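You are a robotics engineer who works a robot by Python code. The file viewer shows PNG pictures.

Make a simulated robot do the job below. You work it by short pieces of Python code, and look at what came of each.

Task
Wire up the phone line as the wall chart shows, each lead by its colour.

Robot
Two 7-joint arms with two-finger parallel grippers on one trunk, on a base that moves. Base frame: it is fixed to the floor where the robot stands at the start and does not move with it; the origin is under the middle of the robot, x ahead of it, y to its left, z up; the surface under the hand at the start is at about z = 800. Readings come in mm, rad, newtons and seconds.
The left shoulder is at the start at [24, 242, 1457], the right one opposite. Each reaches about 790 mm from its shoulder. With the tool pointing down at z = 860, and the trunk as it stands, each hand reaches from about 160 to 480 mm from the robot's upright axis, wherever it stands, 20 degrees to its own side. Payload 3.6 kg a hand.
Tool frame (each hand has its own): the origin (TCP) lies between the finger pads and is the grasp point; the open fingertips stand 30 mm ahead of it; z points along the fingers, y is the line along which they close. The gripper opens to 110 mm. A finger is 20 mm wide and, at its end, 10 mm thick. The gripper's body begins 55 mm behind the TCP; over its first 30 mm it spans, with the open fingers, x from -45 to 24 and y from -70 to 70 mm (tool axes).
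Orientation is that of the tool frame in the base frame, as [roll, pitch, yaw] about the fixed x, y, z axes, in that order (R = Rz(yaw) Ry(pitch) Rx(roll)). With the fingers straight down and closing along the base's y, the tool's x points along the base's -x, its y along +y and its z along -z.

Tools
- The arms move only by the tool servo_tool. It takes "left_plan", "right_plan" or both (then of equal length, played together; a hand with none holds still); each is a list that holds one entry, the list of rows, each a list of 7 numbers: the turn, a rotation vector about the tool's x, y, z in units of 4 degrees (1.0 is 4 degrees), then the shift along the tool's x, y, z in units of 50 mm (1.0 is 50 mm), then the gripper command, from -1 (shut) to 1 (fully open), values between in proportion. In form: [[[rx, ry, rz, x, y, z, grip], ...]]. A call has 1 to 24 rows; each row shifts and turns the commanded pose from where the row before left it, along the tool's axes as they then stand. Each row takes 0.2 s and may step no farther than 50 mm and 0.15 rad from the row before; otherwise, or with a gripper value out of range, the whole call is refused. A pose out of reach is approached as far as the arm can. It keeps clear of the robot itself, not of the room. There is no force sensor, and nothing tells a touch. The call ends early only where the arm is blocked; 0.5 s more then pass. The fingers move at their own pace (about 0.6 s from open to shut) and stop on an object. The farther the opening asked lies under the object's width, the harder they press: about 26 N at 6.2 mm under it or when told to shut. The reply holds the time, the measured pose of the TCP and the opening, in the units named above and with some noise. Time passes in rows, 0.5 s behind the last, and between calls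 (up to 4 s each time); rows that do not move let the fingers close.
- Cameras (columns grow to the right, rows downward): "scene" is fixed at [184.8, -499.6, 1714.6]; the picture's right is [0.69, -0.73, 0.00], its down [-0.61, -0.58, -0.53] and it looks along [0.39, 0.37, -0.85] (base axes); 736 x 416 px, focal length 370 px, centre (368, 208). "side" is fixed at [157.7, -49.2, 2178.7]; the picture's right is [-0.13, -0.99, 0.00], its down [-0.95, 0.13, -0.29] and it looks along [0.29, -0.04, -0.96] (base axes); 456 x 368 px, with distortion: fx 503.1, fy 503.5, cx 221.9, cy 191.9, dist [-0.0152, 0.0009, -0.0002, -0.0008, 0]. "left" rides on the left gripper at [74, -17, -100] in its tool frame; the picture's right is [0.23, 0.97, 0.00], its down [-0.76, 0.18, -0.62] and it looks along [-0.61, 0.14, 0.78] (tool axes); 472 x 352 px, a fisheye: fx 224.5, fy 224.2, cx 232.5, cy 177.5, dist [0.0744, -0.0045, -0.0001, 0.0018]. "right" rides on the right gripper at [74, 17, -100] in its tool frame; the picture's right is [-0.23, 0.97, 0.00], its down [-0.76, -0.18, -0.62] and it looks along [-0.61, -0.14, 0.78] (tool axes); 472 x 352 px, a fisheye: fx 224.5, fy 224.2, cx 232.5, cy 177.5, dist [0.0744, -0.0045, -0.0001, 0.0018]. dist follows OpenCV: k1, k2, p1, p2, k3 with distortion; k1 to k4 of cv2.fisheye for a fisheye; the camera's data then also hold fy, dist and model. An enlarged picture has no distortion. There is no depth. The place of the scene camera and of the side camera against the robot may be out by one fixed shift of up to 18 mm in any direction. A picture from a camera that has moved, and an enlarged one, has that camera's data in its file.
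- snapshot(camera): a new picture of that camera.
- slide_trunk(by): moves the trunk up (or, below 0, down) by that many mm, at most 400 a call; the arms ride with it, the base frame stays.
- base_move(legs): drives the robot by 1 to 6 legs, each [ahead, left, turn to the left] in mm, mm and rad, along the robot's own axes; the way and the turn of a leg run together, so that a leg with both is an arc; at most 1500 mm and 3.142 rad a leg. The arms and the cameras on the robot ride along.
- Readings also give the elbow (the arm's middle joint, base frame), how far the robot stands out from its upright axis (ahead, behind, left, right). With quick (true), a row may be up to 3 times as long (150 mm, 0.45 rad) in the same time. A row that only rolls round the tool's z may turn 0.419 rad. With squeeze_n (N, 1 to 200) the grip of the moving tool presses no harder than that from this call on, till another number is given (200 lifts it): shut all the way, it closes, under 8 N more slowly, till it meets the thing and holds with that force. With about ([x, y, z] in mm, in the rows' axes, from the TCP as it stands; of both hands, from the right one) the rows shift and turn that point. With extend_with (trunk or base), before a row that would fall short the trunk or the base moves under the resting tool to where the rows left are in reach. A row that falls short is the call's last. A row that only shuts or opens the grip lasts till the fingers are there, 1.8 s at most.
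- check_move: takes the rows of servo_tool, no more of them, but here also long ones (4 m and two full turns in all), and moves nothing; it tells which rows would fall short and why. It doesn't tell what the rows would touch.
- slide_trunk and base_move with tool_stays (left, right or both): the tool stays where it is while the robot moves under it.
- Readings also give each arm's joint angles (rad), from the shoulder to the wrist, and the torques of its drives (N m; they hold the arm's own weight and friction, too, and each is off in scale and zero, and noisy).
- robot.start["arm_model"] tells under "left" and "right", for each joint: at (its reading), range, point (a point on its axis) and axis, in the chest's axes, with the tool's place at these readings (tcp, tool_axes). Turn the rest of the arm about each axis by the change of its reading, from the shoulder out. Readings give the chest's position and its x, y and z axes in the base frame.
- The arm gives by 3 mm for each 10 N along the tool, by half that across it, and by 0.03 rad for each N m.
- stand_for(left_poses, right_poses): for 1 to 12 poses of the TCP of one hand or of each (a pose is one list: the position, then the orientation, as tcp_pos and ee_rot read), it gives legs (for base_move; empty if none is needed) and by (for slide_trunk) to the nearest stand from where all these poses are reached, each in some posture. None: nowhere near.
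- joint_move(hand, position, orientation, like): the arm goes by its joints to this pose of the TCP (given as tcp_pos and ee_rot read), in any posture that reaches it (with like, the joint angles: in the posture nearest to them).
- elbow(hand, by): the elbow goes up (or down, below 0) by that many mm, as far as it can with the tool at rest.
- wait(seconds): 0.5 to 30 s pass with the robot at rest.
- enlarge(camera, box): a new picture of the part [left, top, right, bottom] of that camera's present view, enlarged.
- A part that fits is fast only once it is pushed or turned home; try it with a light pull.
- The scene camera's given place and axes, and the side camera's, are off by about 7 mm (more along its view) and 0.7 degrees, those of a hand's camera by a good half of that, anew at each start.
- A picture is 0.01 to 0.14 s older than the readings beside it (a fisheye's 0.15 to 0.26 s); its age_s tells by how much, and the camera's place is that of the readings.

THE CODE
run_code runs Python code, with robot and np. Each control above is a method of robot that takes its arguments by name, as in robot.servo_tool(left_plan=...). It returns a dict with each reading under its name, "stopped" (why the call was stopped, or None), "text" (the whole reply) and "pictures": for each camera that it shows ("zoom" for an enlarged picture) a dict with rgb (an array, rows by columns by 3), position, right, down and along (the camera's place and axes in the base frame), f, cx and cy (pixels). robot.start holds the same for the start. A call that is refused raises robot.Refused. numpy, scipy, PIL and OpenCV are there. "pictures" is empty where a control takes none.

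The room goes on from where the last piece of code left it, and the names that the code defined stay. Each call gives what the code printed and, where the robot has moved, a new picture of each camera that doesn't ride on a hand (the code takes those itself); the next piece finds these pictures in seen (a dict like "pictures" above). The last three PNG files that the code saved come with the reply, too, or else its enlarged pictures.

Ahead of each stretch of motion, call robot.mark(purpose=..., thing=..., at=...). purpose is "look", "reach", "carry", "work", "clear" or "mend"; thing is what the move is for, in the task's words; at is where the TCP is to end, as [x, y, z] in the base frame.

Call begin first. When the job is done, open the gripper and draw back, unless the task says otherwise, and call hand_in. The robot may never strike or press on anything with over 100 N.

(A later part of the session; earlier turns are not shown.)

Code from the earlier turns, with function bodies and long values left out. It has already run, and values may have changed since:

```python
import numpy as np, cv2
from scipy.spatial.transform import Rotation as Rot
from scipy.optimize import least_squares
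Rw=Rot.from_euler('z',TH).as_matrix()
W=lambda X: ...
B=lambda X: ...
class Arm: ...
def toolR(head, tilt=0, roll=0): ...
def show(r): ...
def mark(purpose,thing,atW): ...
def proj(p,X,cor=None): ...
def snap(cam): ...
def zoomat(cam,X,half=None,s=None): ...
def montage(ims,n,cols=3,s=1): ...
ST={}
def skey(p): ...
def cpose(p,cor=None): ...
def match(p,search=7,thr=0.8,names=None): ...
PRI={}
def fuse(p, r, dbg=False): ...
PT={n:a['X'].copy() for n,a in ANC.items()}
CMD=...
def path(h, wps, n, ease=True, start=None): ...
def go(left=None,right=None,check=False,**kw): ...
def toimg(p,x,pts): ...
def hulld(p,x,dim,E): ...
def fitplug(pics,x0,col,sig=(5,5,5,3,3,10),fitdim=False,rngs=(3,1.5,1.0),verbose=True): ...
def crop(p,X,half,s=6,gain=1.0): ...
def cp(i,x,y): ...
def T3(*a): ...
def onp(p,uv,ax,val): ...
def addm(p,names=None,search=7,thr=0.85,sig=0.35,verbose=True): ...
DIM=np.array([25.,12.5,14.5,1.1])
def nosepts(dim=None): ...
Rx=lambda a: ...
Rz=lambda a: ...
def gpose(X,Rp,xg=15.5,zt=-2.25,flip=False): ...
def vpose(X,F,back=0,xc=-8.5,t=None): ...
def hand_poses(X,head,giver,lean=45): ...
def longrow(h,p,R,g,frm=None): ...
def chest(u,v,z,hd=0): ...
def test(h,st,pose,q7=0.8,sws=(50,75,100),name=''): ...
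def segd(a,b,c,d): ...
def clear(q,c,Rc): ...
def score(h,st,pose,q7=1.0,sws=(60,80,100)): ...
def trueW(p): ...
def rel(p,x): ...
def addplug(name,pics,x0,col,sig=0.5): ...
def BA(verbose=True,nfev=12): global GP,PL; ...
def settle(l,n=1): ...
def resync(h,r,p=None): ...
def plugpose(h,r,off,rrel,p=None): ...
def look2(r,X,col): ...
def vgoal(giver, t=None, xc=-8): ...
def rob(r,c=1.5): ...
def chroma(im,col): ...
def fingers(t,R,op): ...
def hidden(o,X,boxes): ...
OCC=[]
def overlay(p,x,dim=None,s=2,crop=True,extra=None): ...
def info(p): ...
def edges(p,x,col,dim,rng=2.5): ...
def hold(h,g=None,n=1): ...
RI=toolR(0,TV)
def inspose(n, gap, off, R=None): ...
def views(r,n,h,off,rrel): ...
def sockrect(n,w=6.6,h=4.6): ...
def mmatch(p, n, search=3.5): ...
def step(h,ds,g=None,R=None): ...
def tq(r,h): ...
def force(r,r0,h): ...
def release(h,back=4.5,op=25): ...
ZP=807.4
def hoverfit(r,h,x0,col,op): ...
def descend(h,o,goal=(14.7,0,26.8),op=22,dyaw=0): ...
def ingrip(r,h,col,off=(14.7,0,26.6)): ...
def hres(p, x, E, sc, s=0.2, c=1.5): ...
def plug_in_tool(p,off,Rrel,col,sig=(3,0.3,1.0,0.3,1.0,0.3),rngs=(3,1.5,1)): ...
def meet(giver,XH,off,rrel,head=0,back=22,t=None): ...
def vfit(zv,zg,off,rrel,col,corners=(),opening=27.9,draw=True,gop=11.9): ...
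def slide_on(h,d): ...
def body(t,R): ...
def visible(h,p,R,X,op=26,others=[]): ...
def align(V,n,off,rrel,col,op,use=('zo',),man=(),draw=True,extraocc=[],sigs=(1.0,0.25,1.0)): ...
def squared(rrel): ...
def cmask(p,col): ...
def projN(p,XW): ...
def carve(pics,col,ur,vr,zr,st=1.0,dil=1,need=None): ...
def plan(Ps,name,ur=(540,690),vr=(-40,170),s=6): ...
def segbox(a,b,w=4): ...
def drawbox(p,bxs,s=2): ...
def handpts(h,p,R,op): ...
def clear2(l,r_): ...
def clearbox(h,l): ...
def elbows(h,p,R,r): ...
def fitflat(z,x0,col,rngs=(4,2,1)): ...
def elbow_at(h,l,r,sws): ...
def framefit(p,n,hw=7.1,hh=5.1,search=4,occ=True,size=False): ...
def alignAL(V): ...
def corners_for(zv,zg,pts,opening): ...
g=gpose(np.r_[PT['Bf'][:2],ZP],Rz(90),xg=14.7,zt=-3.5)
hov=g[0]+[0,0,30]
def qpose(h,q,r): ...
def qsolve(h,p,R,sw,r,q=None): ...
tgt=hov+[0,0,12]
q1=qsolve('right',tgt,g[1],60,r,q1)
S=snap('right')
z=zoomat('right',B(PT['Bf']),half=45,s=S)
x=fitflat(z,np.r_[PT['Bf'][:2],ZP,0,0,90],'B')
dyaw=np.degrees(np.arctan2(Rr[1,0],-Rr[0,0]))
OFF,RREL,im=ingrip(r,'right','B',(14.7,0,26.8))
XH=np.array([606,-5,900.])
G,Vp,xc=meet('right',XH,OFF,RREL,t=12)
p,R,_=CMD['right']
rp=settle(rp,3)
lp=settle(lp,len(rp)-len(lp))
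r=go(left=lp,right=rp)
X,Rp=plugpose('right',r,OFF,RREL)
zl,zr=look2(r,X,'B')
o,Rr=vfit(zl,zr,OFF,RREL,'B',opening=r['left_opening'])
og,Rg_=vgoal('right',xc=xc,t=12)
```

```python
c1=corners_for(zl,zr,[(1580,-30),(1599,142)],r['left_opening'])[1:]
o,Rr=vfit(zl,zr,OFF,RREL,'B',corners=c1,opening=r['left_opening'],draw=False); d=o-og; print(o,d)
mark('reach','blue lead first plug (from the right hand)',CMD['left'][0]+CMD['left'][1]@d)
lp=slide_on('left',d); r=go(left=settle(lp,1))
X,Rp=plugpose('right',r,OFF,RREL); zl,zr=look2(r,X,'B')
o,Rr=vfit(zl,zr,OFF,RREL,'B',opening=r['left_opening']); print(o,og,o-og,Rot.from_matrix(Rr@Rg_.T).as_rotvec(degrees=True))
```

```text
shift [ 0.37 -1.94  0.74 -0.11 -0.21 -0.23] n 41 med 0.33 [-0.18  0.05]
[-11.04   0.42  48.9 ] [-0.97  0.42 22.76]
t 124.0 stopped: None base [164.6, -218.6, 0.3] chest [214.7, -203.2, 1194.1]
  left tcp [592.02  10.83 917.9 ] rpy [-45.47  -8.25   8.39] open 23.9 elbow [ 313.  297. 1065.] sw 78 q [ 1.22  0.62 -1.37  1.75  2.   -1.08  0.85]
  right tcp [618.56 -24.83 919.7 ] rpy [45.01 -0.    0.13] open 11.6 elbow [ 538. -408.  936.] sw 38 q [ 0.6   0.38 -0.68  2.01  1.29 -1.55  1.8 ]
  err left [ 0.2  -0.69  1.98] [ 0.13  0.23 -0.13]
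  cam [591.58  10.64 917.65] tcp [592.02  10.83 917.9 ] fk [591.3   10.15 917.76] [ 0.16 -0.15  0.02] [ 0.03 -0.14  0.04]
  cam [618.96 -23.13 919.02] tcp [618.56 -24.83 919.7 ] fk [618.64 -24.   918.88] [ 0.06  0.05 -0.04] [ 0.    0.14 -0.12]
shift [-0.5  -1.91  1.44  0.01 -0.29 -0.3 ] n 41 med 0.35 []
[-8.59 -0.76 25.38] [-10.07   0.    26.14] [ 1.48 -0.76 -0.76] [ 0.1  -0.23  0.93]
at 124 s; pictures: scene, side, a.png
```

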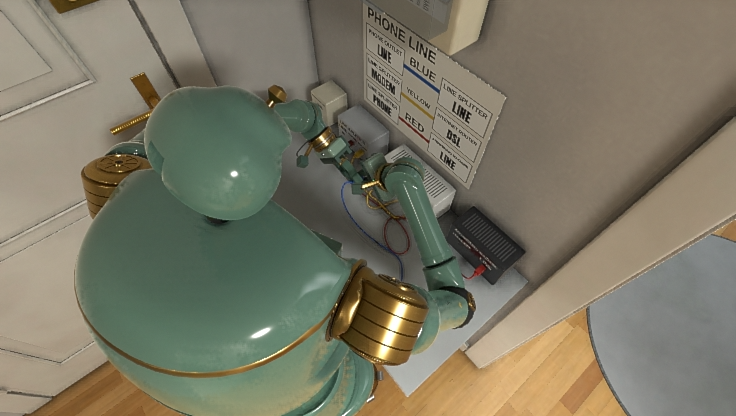

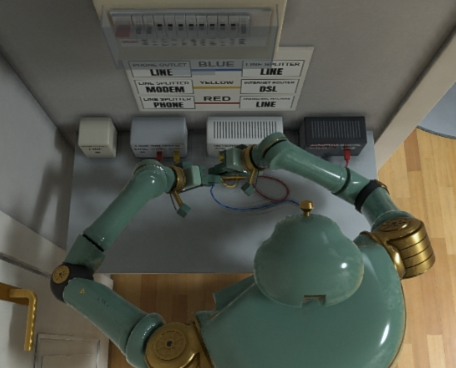

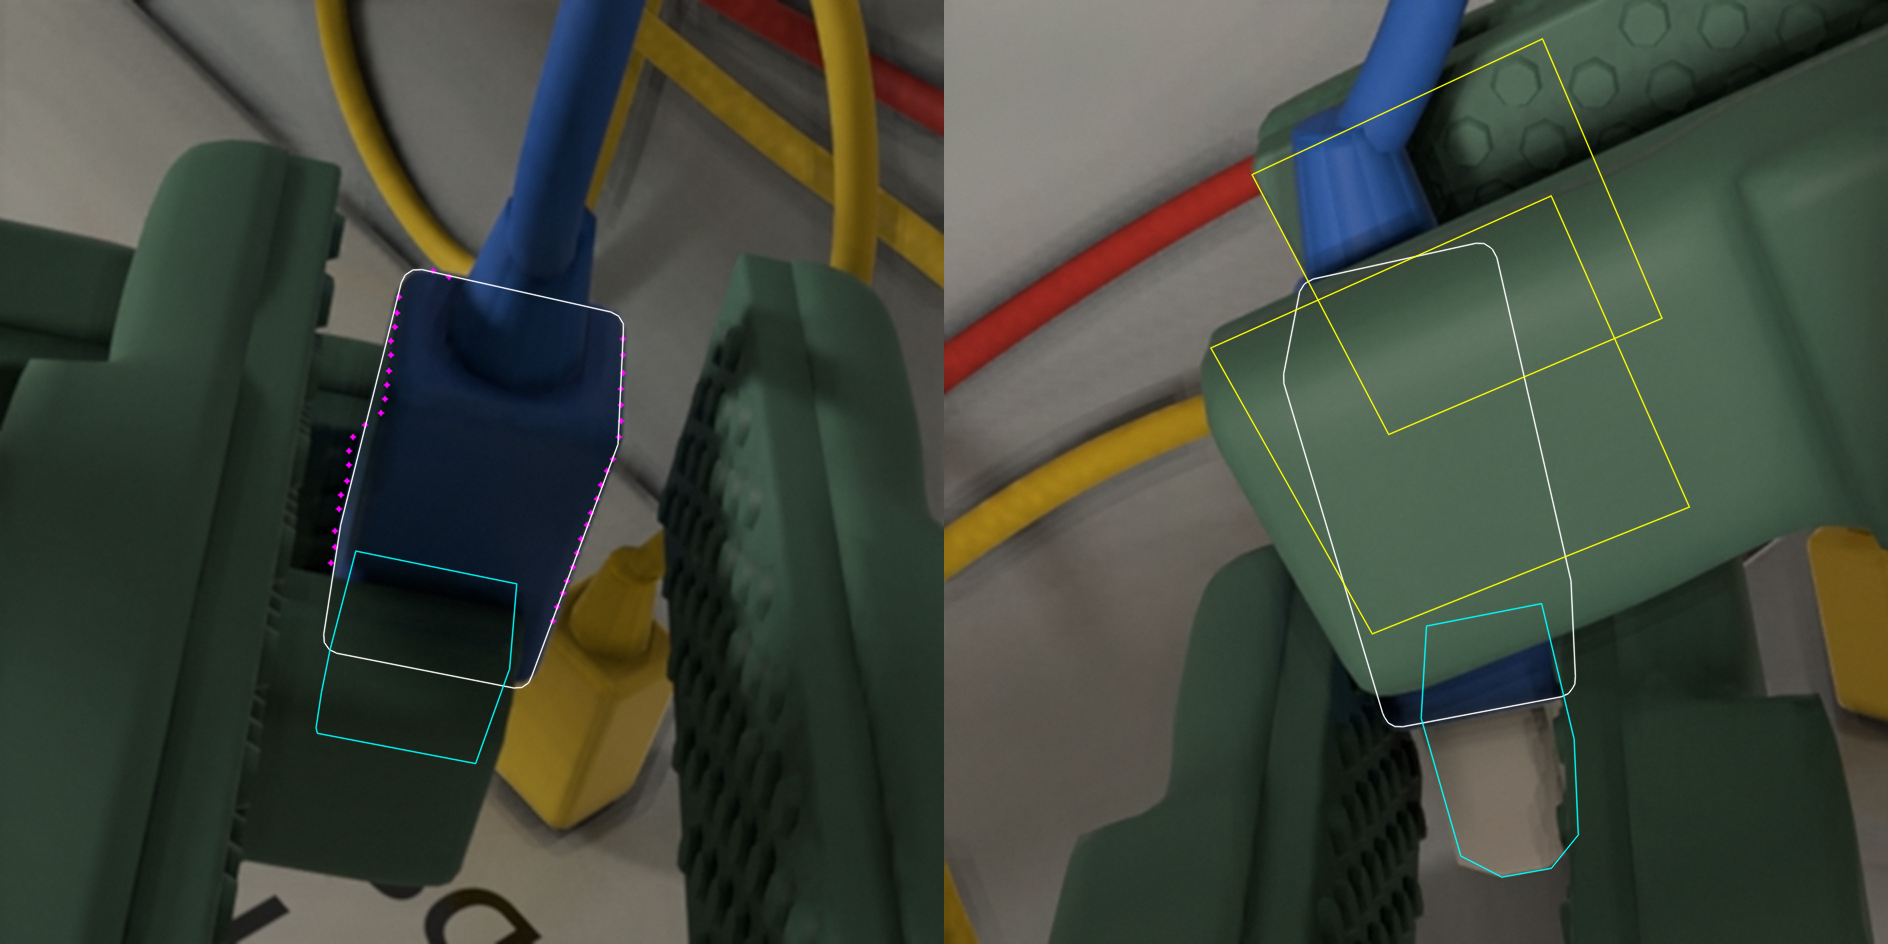

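```python
p,R,_=CMD['left']; r=go(left=[(p+R@[0,-0.5,0],R,0)])
X,Rp=plugpose('right',r,OFF,RREL); zl,zr=look2(r,X,'B')
o,Rr=vfit(zl,zr,OFF,RREL,'B',opening=r['left_opening']); print(o,Rot.from_matrix(Rr@Rg_.T).as_rotvec(degrees=True))
VOFF=np.array([o[0],0,o[2]]); VREL=squared(Rr); print(Rot.from_matrix(RI@VREL).as_euler('xyz',degrees=True))
pS,_=inspose('SL',9,VOFF); print(pS)
lp=path('left',[(np.array([620,110,905.]),Rx(-22)@RI,0),(pS,RI,0)],11)
elbow_at('left',lp[::2],r,(60,78,95))
p,R,_=CMD['right']; ret=[(p,R,27),(p-R[:,2]*14,R,27),(p-R[:,2]*34,R,27)]
for po,Ro in((ret[-1][0],R),(np.array([625,20,950.]),Rz(-10)@Rx(48)@toolR(0)),(np.array([635,55,950.]),Rz(-10)@Rx(42)@toolR(0))):
    print(visible('right',po,Ro,PT['SL']-[5,0,0],others=fingers(pS,RI,14)+body(pS,RI)))
```

```text
t 124.7 stopped: None base [164.6, -218.6, 0.3] chest [214.6, -203.2, 1194.1]
  left tcp [591.56  11.27 918.4 ] rpy [-45.58  -8.25   8.51] open 13.5 elbow [ 310.  301. 1070.] sw 78 q [ 1.22  0.62 -1.37  1.75  2.   -1.08  0.85]
  right tcp [618.47 -24.13 918.5 ] rpy [45.01  0.    0.25] open 11.6 elbow [ 538. -408.  936.] sw 38 q [ 0.6   0.38 -0.68  2.01  1.3  -1.55  1.8 ]
  err left [-0.26  0.11  2.12] [ 0.02  0.21 -0.03]
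  cam [591.37  10.91 917.39] tcp [591.56  11.27 918.4 ] fk [591.03  10.48 918.82] [-0.01 -0.1  -0.04] [-0.02 -0.02  0.03]
  cam [618.42 -22.95 919.21] tcp [618.47 -24.13 918.5 ] fk [618.01 -23.9  919.29] [ 0.04  0.03 -0.01] [ 0.05  0.17 -0.12]
shift [-0.36 -1.45  0.6   0.   -0.   -0.  ] n 6 med 0.03 []
[-8.3  -0.27 25.38] [ 0.06 -0.13  0.51]
[90.   -0.13  0.  ]
[655.21 195.93 868.32]
60 ['296,271,1012', '302,275,1022', '309,276,1030', '318,273,1035', '327,266,1035', '334,260,1035']
78 ['309,300,1069', '311,303,1079', '316,302,1085', '324,298,1088', '334,290,1085', '341,283,1082']
95 ['327,310,1128', '326,312,1137', '329,311,1142', '336,307,1142', '345,298,1136', '353,291,1129']
(True, array([ 19., -17.]))
(True, array([ 10., -19.]))
(True, array([ 10., -18.]))
at 125 s; pictures: scene, side, a.png
```

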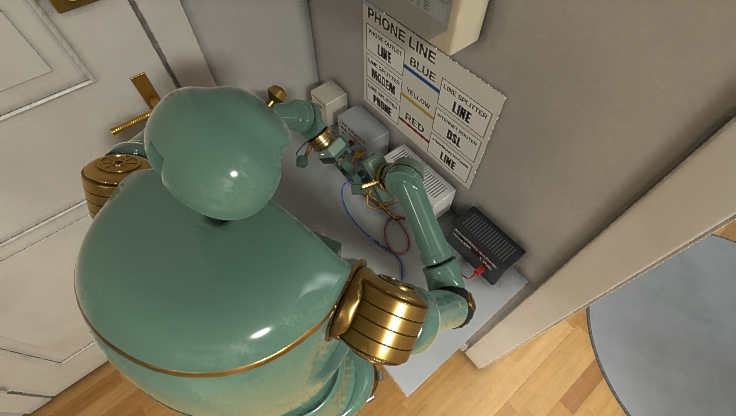

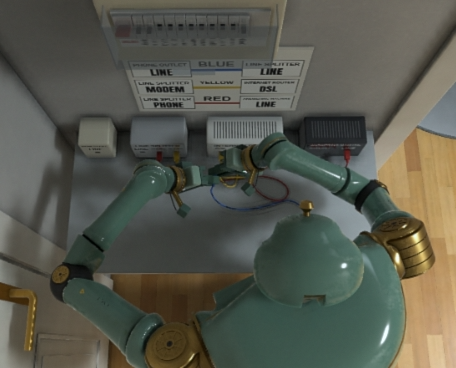

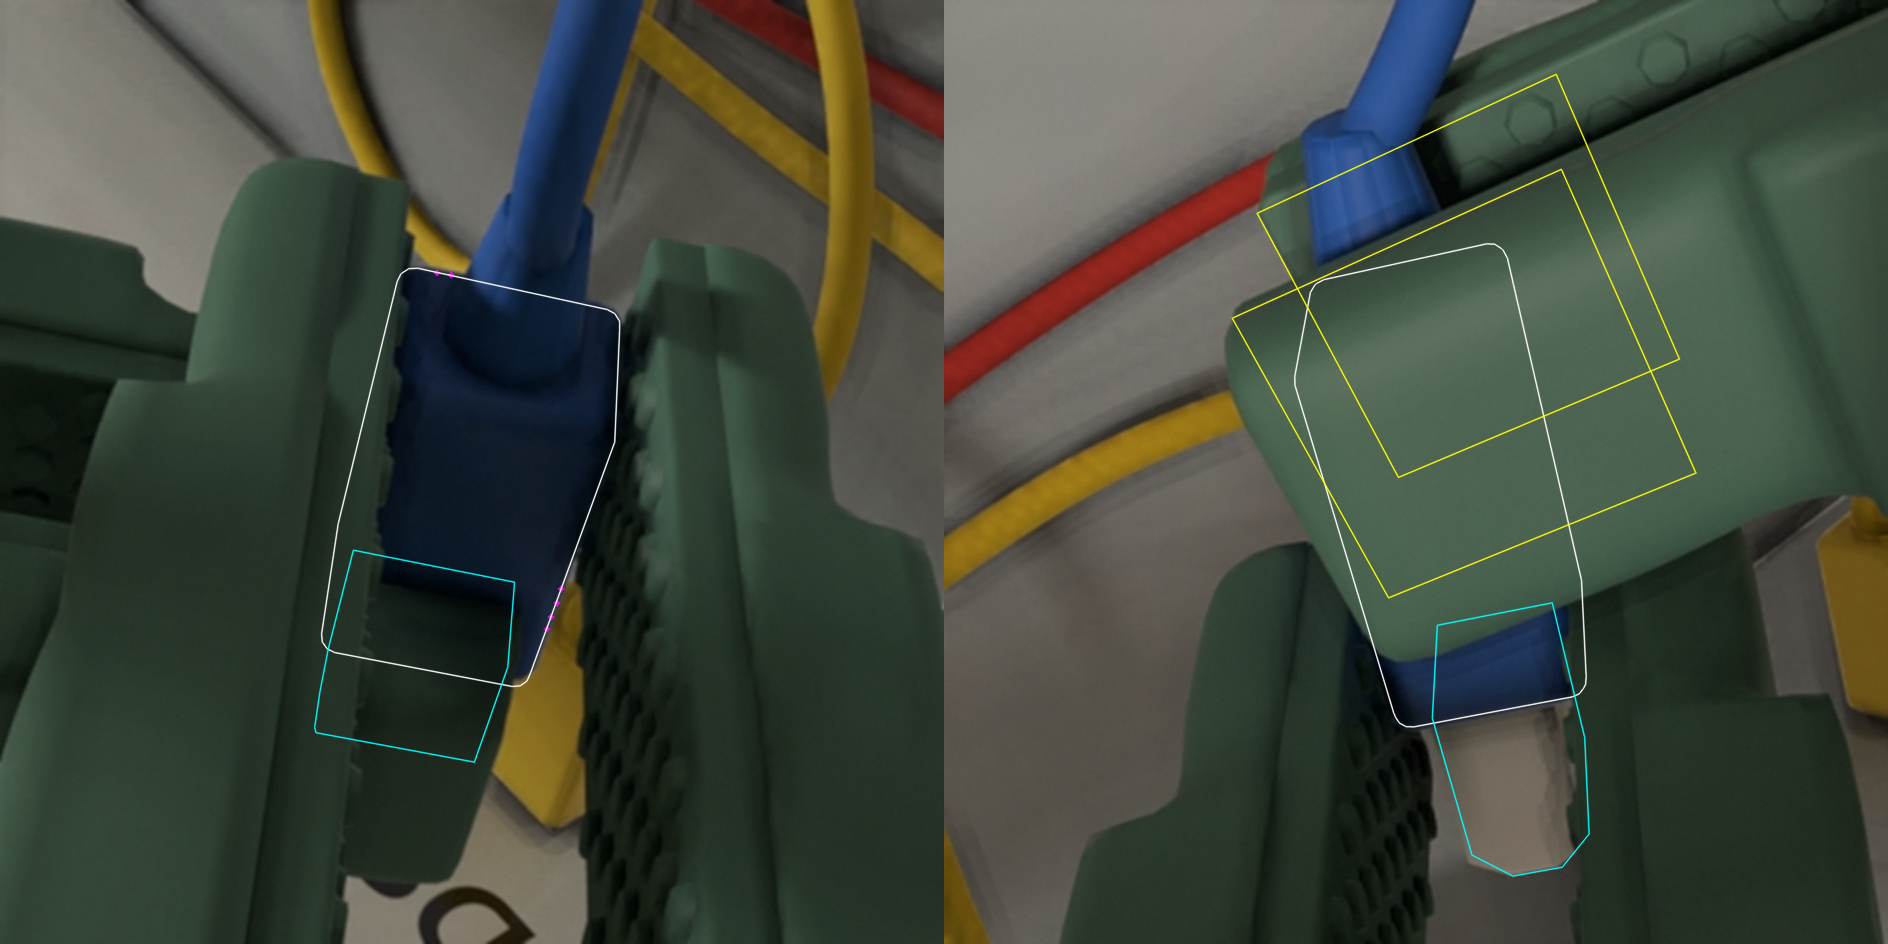

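```python
mark('clear','blue lead first plug (passed to the left hand)',ret[-1][0])
r=go(right=ret)
lp=settle(path('left',[(np.array([610,95,914.]),Rx(-27)@RI,0),(np.array([636,180,893.]),Rx(-6)@RI,0),(pS,RI,0)],12),2)
print(clearbox('left',lp))
mark('carry','blue lead first plug to splitter LINE',pS)
r=go(left=lp)
V,xp=views(r,'SL','left',VOFF,VREL); V['zo']=zoomat('right',B(PT['SL']-[14,0,0]),half=28,s=V['O'])
d,x,o2=align(V,'SL',VOFF,VREL,'B',13.6,use=('zo',))
```

```text
t 126.0 stopped: None base [164.6, -218.6, 0.3] chest [214.9, -203.1, 1194.4]
  left tcp [590.82  10.77 918.9 ] rpy [-45.58  -8.14   8.39] open 13.5 elbow [ 310.  301. 1070.] sw 78 q [ 1.22  0.62 -1.37  1.75  2.   -1.08  0.85]
  right tcp [617.56 -50.19 943.2 ] rpy [45.01 -0.    0.13] open 26.9 elbow [ 545. -430.  942.] sw 39 q [ 0.6   0.45 -0.63  2.12  1.39 -1.62  1.87]
  err right [-1.74 -2.29  0.54] [0.01 0.   0.13]
[92.9 89.  85.9 80.2 75.5 71.1 66.7 61.6 55.6 47.4 37.3 31.8 31.8 31.8]
t 128.9 stopped: None base [164.6, -218.6, 0.3] chest [214.9, -203.1, 1194.4]
  left tcp [654.35 195.49 869.7 ] rpy [ -0.21 -12.09  -0.1 ] open 13.5 elbow [ 347.  293. 1113.] sw 88 q [ 1.43  0.54 -1.56  1.4   1.67 -1.43  0.88]
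  right tcp [617.42 -49.91 943.  ] rpy [45.01  0.11  0.25] open 26.9 elbow [ 547. -430.  942.] sw 39 q [ 0.6   0.45 -0.63  2.11  1.39 -1.62  1.87]
  err left [-0.86 -0.44  1.38] [-0.2  -0.09 -0.14]
  cam [653.47 196.14 870.39] tcp [654.35 195.49 869.7 ] fk [653.9  195.01 871.06] [-0.09  0.04 -0.05] [-0.05  0.04  0.07]
  cam [617.74 -49.94 942.56] tcp [617.42 -49.91 943.  ] fk [617.53 -49.89 943.72] [0.05 0.03 0.04] [ 0.06 -0.04 -0.06]
tip-socket [-9.66 -0.99  2.16] sd [0.24 0.27 0.32] plug rpy [89.87 -0.43 -0.04] in-hand [ 0.1  -0.12 -0.1   0.01 -0.17 -0.06] shifts [ 1.15 -1.   -0.22  0.51 -0.95  0.52] n {'A': 17, 'zo': 21} [('A', 'O'), ('A', 'SL'), ('zo', 'SL'), ('zo', 'St1'), ('zo', 'St2')] max 1.8
at 129 s; pictures: scene, side, a.png
```

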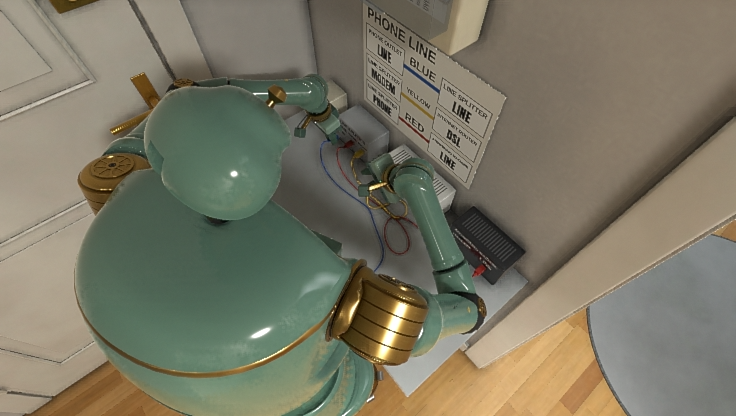

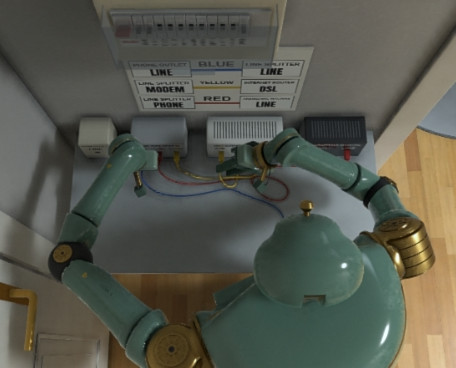

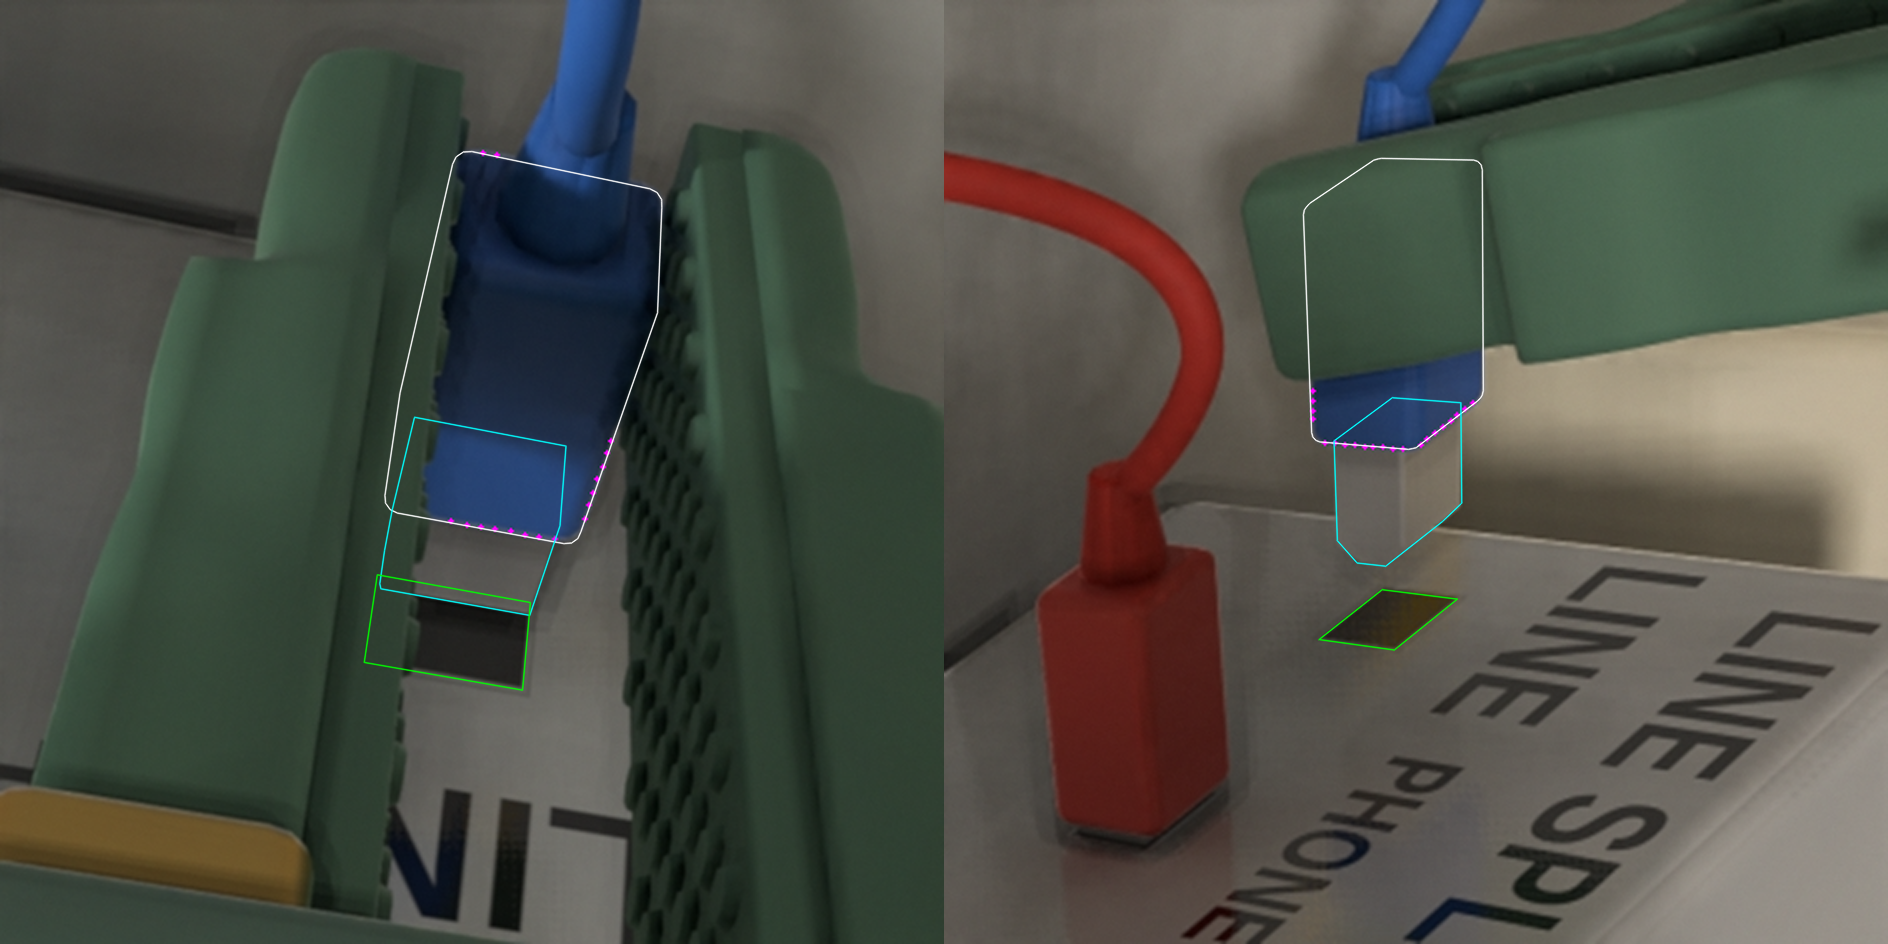

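```python
dSL=d.copy(); VOFF=o2.copy(); VS=V
def seat(n,col,cams,roll,S=None,half=20):
    X=PT[n]-[12.5,0,0]; ims=[]; res=[]
    for c in cams:
        s=S[c]; dist=np.linalg.norm(W(cpose(s)[0])-X); z=zoomat(c,B(X),half=max(14,int(s['f']*32/dist)),s=s); zw=zoomat(c,B(PT[n]+[0,0,15]),half=min(150,max(30,int(s['f']*80/dist))),s=s)
        M=[(p,nm,x[0]) for p in(z,zw) for nm,x in match(p,thr=0.9,search=5).items() if abs(PT[nm][1]-PT[n][1])<110]
        y=np.zeros(5)
        mk=lambda y:np.r_[X+[-y[0],0,0]-y[1:4],roll,y[4],0]
        for rng in(3,2,1):
            E,sc=edges(z,mk(y),col,DIM,rng)
            def f(y):
                o=[y[1:4]/1.5,[y[0]/5,y[4]/1.0],hres(z,mk(y),E,sc,0.35,2)]
                for p,nm,uv in M:
                    o_,R_=cpose(p); s_=p['f']/(R_.T@(B(PT[nm])-o_))[2]; o.append(rob((proj(p,B(PT[nm]-y[1:4]))-uv)/(0.25*s_),3))
                return np.concatenate(o)
            s_=least_squares(f,y); y=s_.x
        print(n,c,'gap',y[0].round(2),'sd',np.sqrt(np.linalg.inv(s_.jac.T@s_.jac)[0,0]).round(2),'shift',y[1:4],'pitch',y[4].round(2),len(E),[m[1] for m in M]); ims.append(overlay(z,mk(y),crop=False)); ims.append(cv2.resize(z['rgb'],None,fx=2,fy=2,interpolation=cv2.INTER_CUBIC))
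    return ims
SS={'left':V['A'],'right':V['O']}
OCC[:]=fingers(*trueW(V['A']),13.6)+fingers(*trueW(V['O']),27)
i1=seat('SP','R',['left','right'],90,SS); i2=seat('SM','Y',['left','right'],90,SS); i3=seat('DSL','Y',['right'],90,SS)
montage(i1,'a.png',2,0.8); montage([i2[1],i2[3],i3[1]],'b.png',3,0.65)
```

```text
SP left gap 3.09 sd 1.69 shift [ 0.28 -1.41 -0.2 ] pitch -0.37 60 []
SP right gap 1.4 sd 0.13 shift [ 1.05 -0.01 -0.12] pitch -0.98 66 ['SL', 'St2', 'SL', 'St1', 'St2', 'St3', 'Su1', 'Su2', 'Su3']
SM left gap 3.73 sd 1.63 shift [ 0.34 -1.46 -1.22] pitch 0.5 65 []
SM right gap 0.57 sd 0.15 shift [ 2.26  2.14 -1.4 ] pitch -1.21 39 ['St3', 'SL', 'St1', 'St2', 'St3', 'Su1', 'Su2', 'Su3']
DSL right gap 0.0 sd 5.0 shift [ 0.65 -0.49  0.48] pitch 0.0 0 ['Ru1']
at 129 s; pictures: a.png, b.png
```

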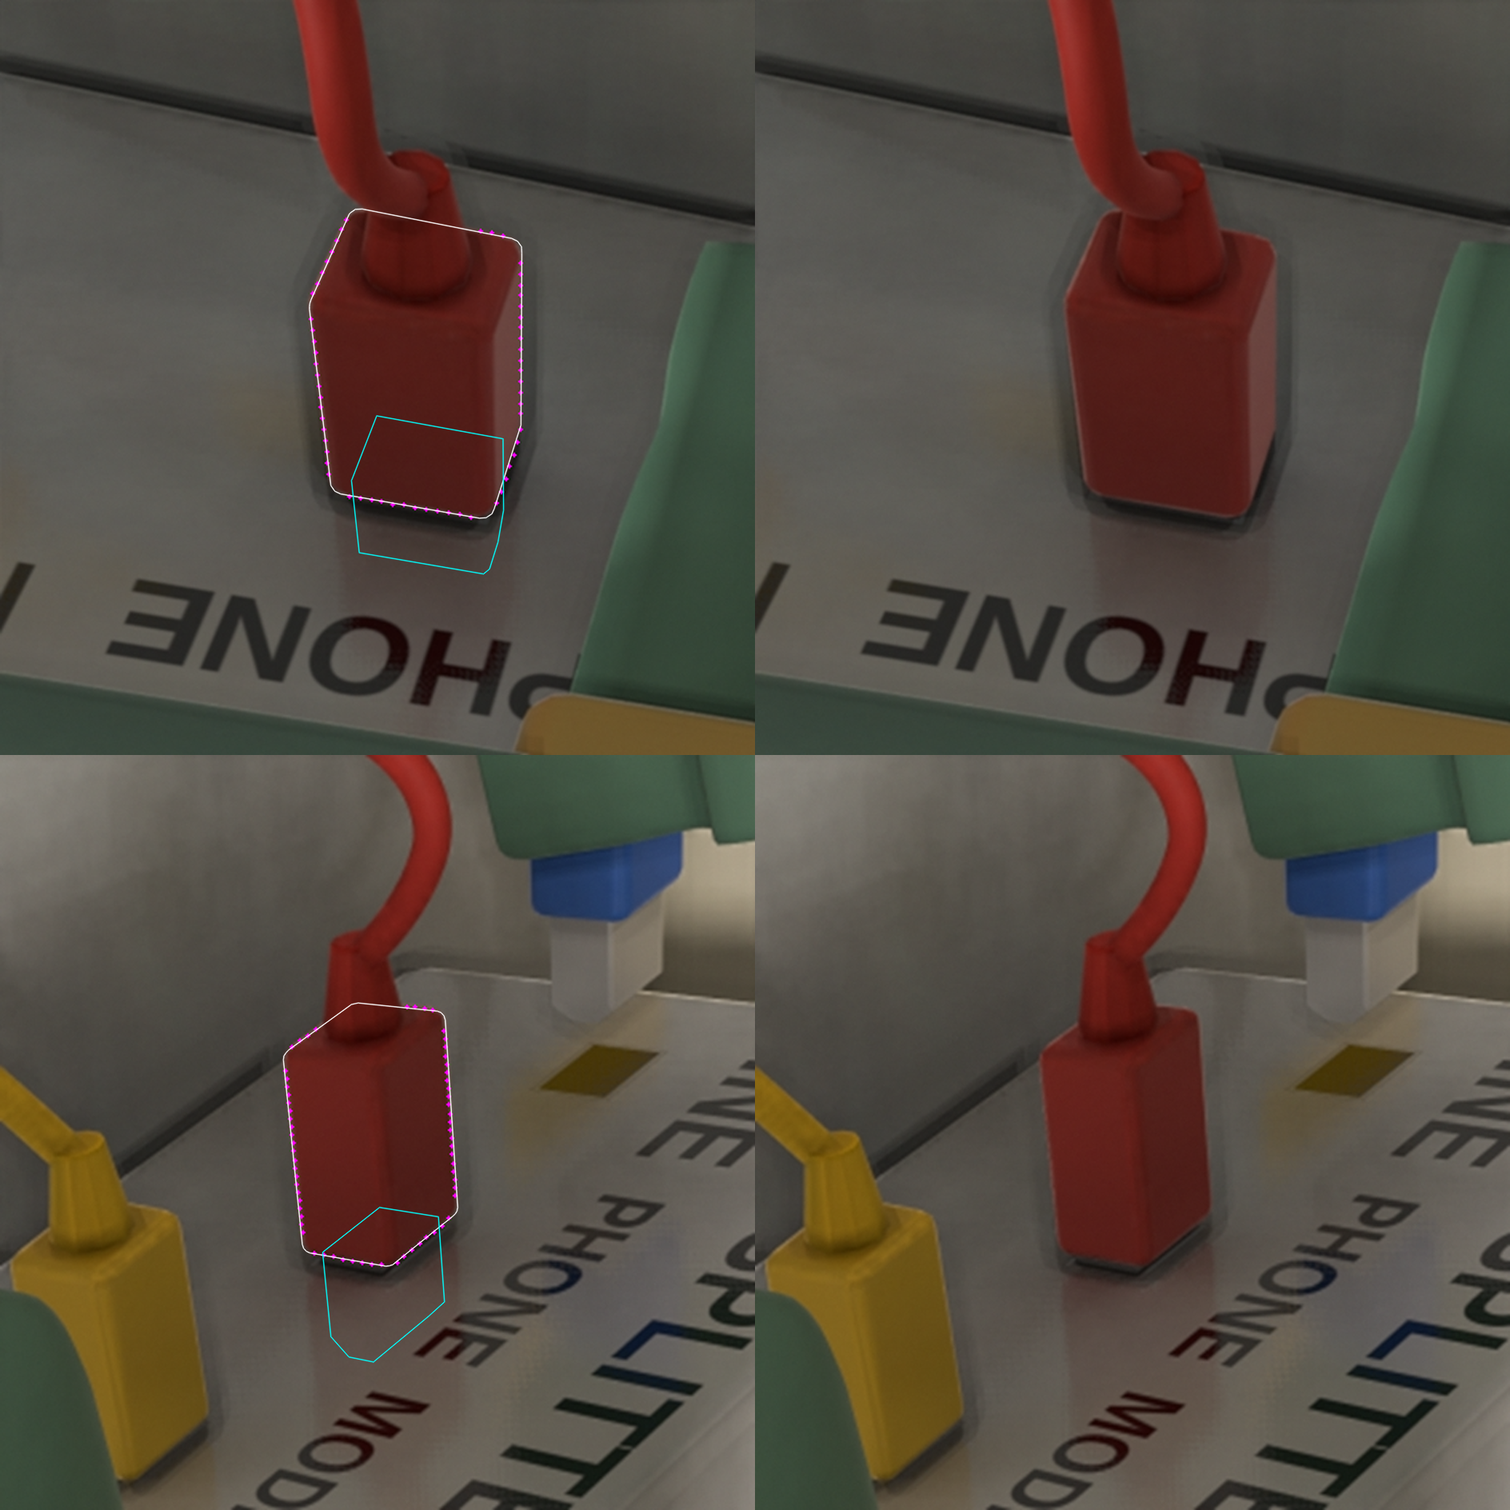

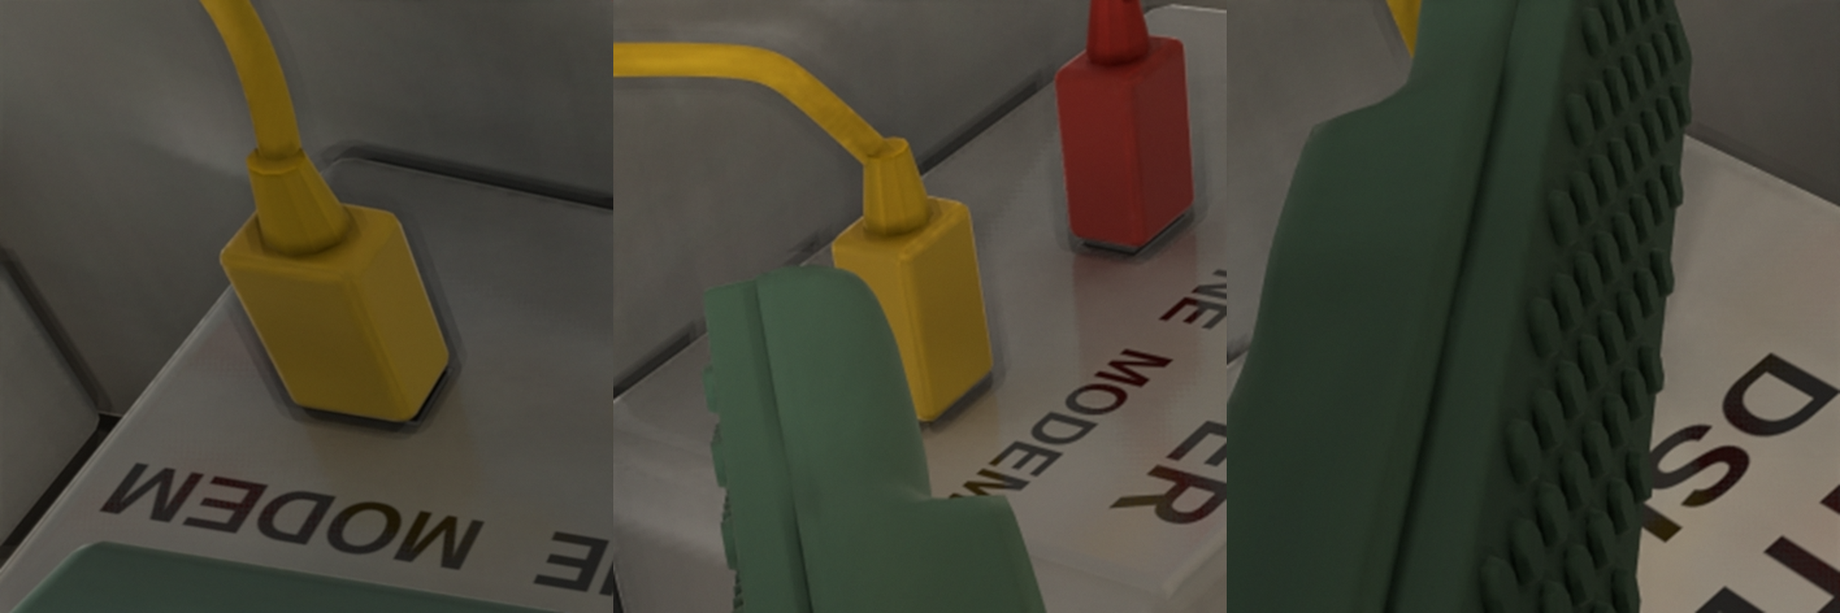

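```python
r=go(left=step('left',[(4,1.0,-2.0),(8,1.0,-2.0),(8,1.0,-2.0),(8,1.0,-2.0)]))
def alignL(n,half=28):
    global V
    V,xp=views(r,n,'left',VOFF,VREL); V['zo']=zoomat('right',B(PT[n]-[14,0,0]),half=half,s=V['O'])
    return align(V,n,VOFF,VREL,'B',13.6,use=('zo',))
d,x,o2=alignL('SL')
```

```text
t 129.8 stopped: None base [164.6, -218.6, 0.3] chest [214.9, -203.1, 1194.4]
  left tcp [661.41 195.54 868.6 ] rpy [ -0.32 -11.97  -0.1 ] open 13.5 elbow [ 353.  289. 1112.] sw 88 q [ 1.42  0.51 -1.55  1.35  1.67 -1.42  0.85]
  right tcp [617.42 -49.91 942.9 ] rpy [45.01  0.11  0.25] open 26.9 elbow [ 543. -430.  944.] sw 39 q [ 0.6   0.45 -0.63  2.11  1.39 -1.62  1.87]
  err left [-1.8  -1.39  2.28] [-0.31  0.03 -0.16]
  cam [663.39 195.62 868.93] tcp [661.41 195.54 868.6 ] fk [662.   195.77 868.93] [-0.11  0.07 -0.1 ] [-0.04 -0.08  0.03]
  cam [617.73 -49.95 942.55] tcp [617.42 -49.91 942.9 ] fk [617.08 -50.1  942.97] [0.05 0.02 0.04] [ 0.02 -0.02  0.02]
mmatch failed 0.48087553066585226
tip-socket [-1.27 -0.69 -0.02] sd [0.54 0.87 0.6 ] plug rpy [89.81 -0.2  -0.04] in-hand [ 0.09 -0.03  0.14 -0.01 -0.03 -0.02] shifts [-0.29 -0.11 -0.65  0.88 -0.55  0.15] n {'A': 17, 'zo': 16} [('A', 'O'), ('zo', 'St1'), ('zo', 'St2')] max 0.6
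at 130 s; pictures: scene, side, a.png
```

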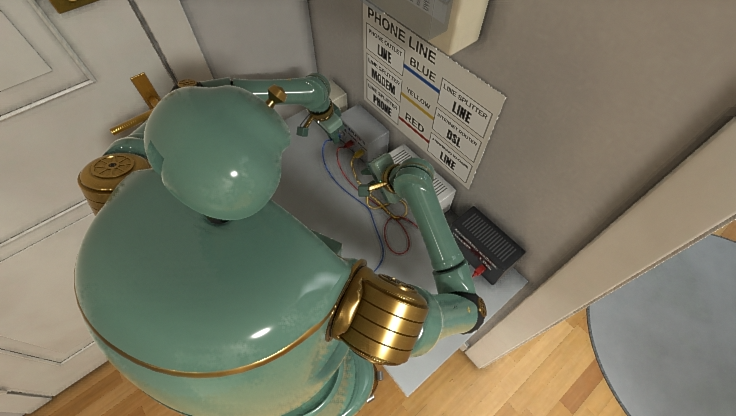

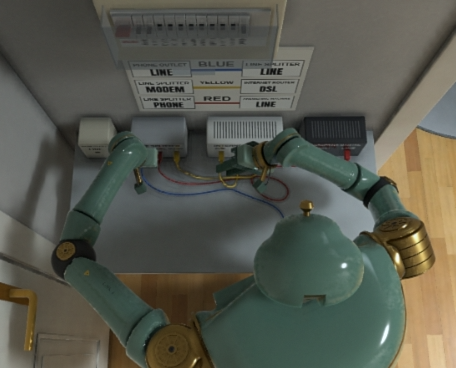

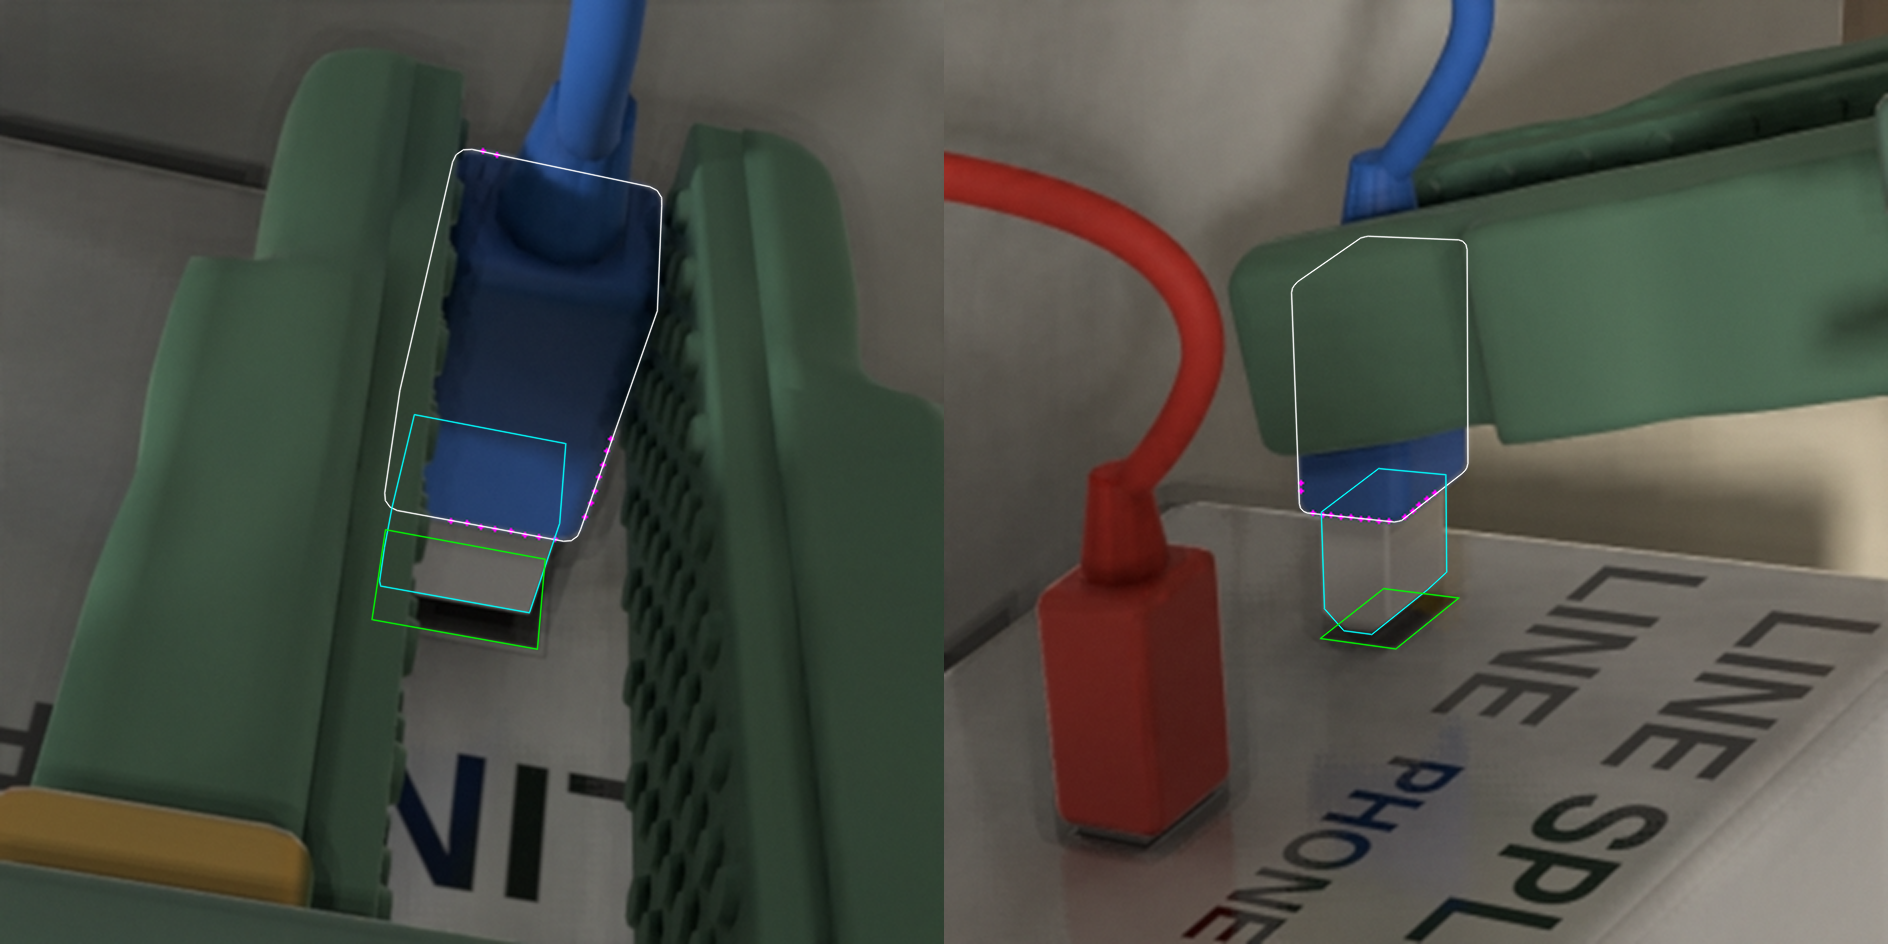

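```python
r0=r
mark('work','blue lead plug into splitter LINE',CMD['left'][0]+[14.6,0.8,0])
r=go(left=step('left',[(0.5,0.8,0),(2,0.8,0),(5,0.8,0),(8.1,0.8,0),(8.1,0.8,0)]))
d,x,o2=alignL('SL'); print(force(r,r0,'left'))
```

```text
t 131.0 stopped: None base [164.5, -218.6, 0.3] chest [214.6, -203.1, 1194.4]
  left tcp [670.89 196.32 869.  ] rpy [ -0.32 -11.97   0.02] open 13.5 elbow [ 360.  281. 1109.] sw 88 q [ 1.42  0.49 -1.55  1.3   1.68 -1.43  0.83]
  right tcp [617.23 -49.93 942.9 ] rpy [45.01  0.11  0.25] open 26.9 elbow [ 543. -430.  944.] sw 39 q [ 0.6   0.45 -0.63  2.11  1.39 -1.62  1.87]
  err left [-0.42 -1.41  2.68] [-0.31  0.03 -0.05]
  cam [669.81 197.22 868.77] tcp [670.89 196.32 869.  ] fk [669.33 196.14 868.83] [-0.02 -0.01  0.09] [ 0.   -0.04  0.2 ]
  cam [617.54 -49.97 942.56] tcp [617.23 -49.93 942.9 ] fk [616.81 -50.05 943.06] [0.05 0.03 0.03] [ 0.03 -0.02  0.03]
mmatch failed 0.22456723559710948
tip-socket [ 5.2   0.79 -0.29] sd [0.56 0.9  0.62] plug rpy [89.7  -0.15 -0.12] in-hand [ 0.03 -0.01  0.24 -0.   -0.06 -0.03] shifts [-0.28 -0.16 -0.64  0.49 -0.12  0.51] n {'A': 17, 'zo': 17} [('A', 'O'), ('zo', 'St1'), ('zo', 'St2')] max 0.5
[ 5.14 -0.52 -1.55]
at 131 s; pictures: scene, side, a.png
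```

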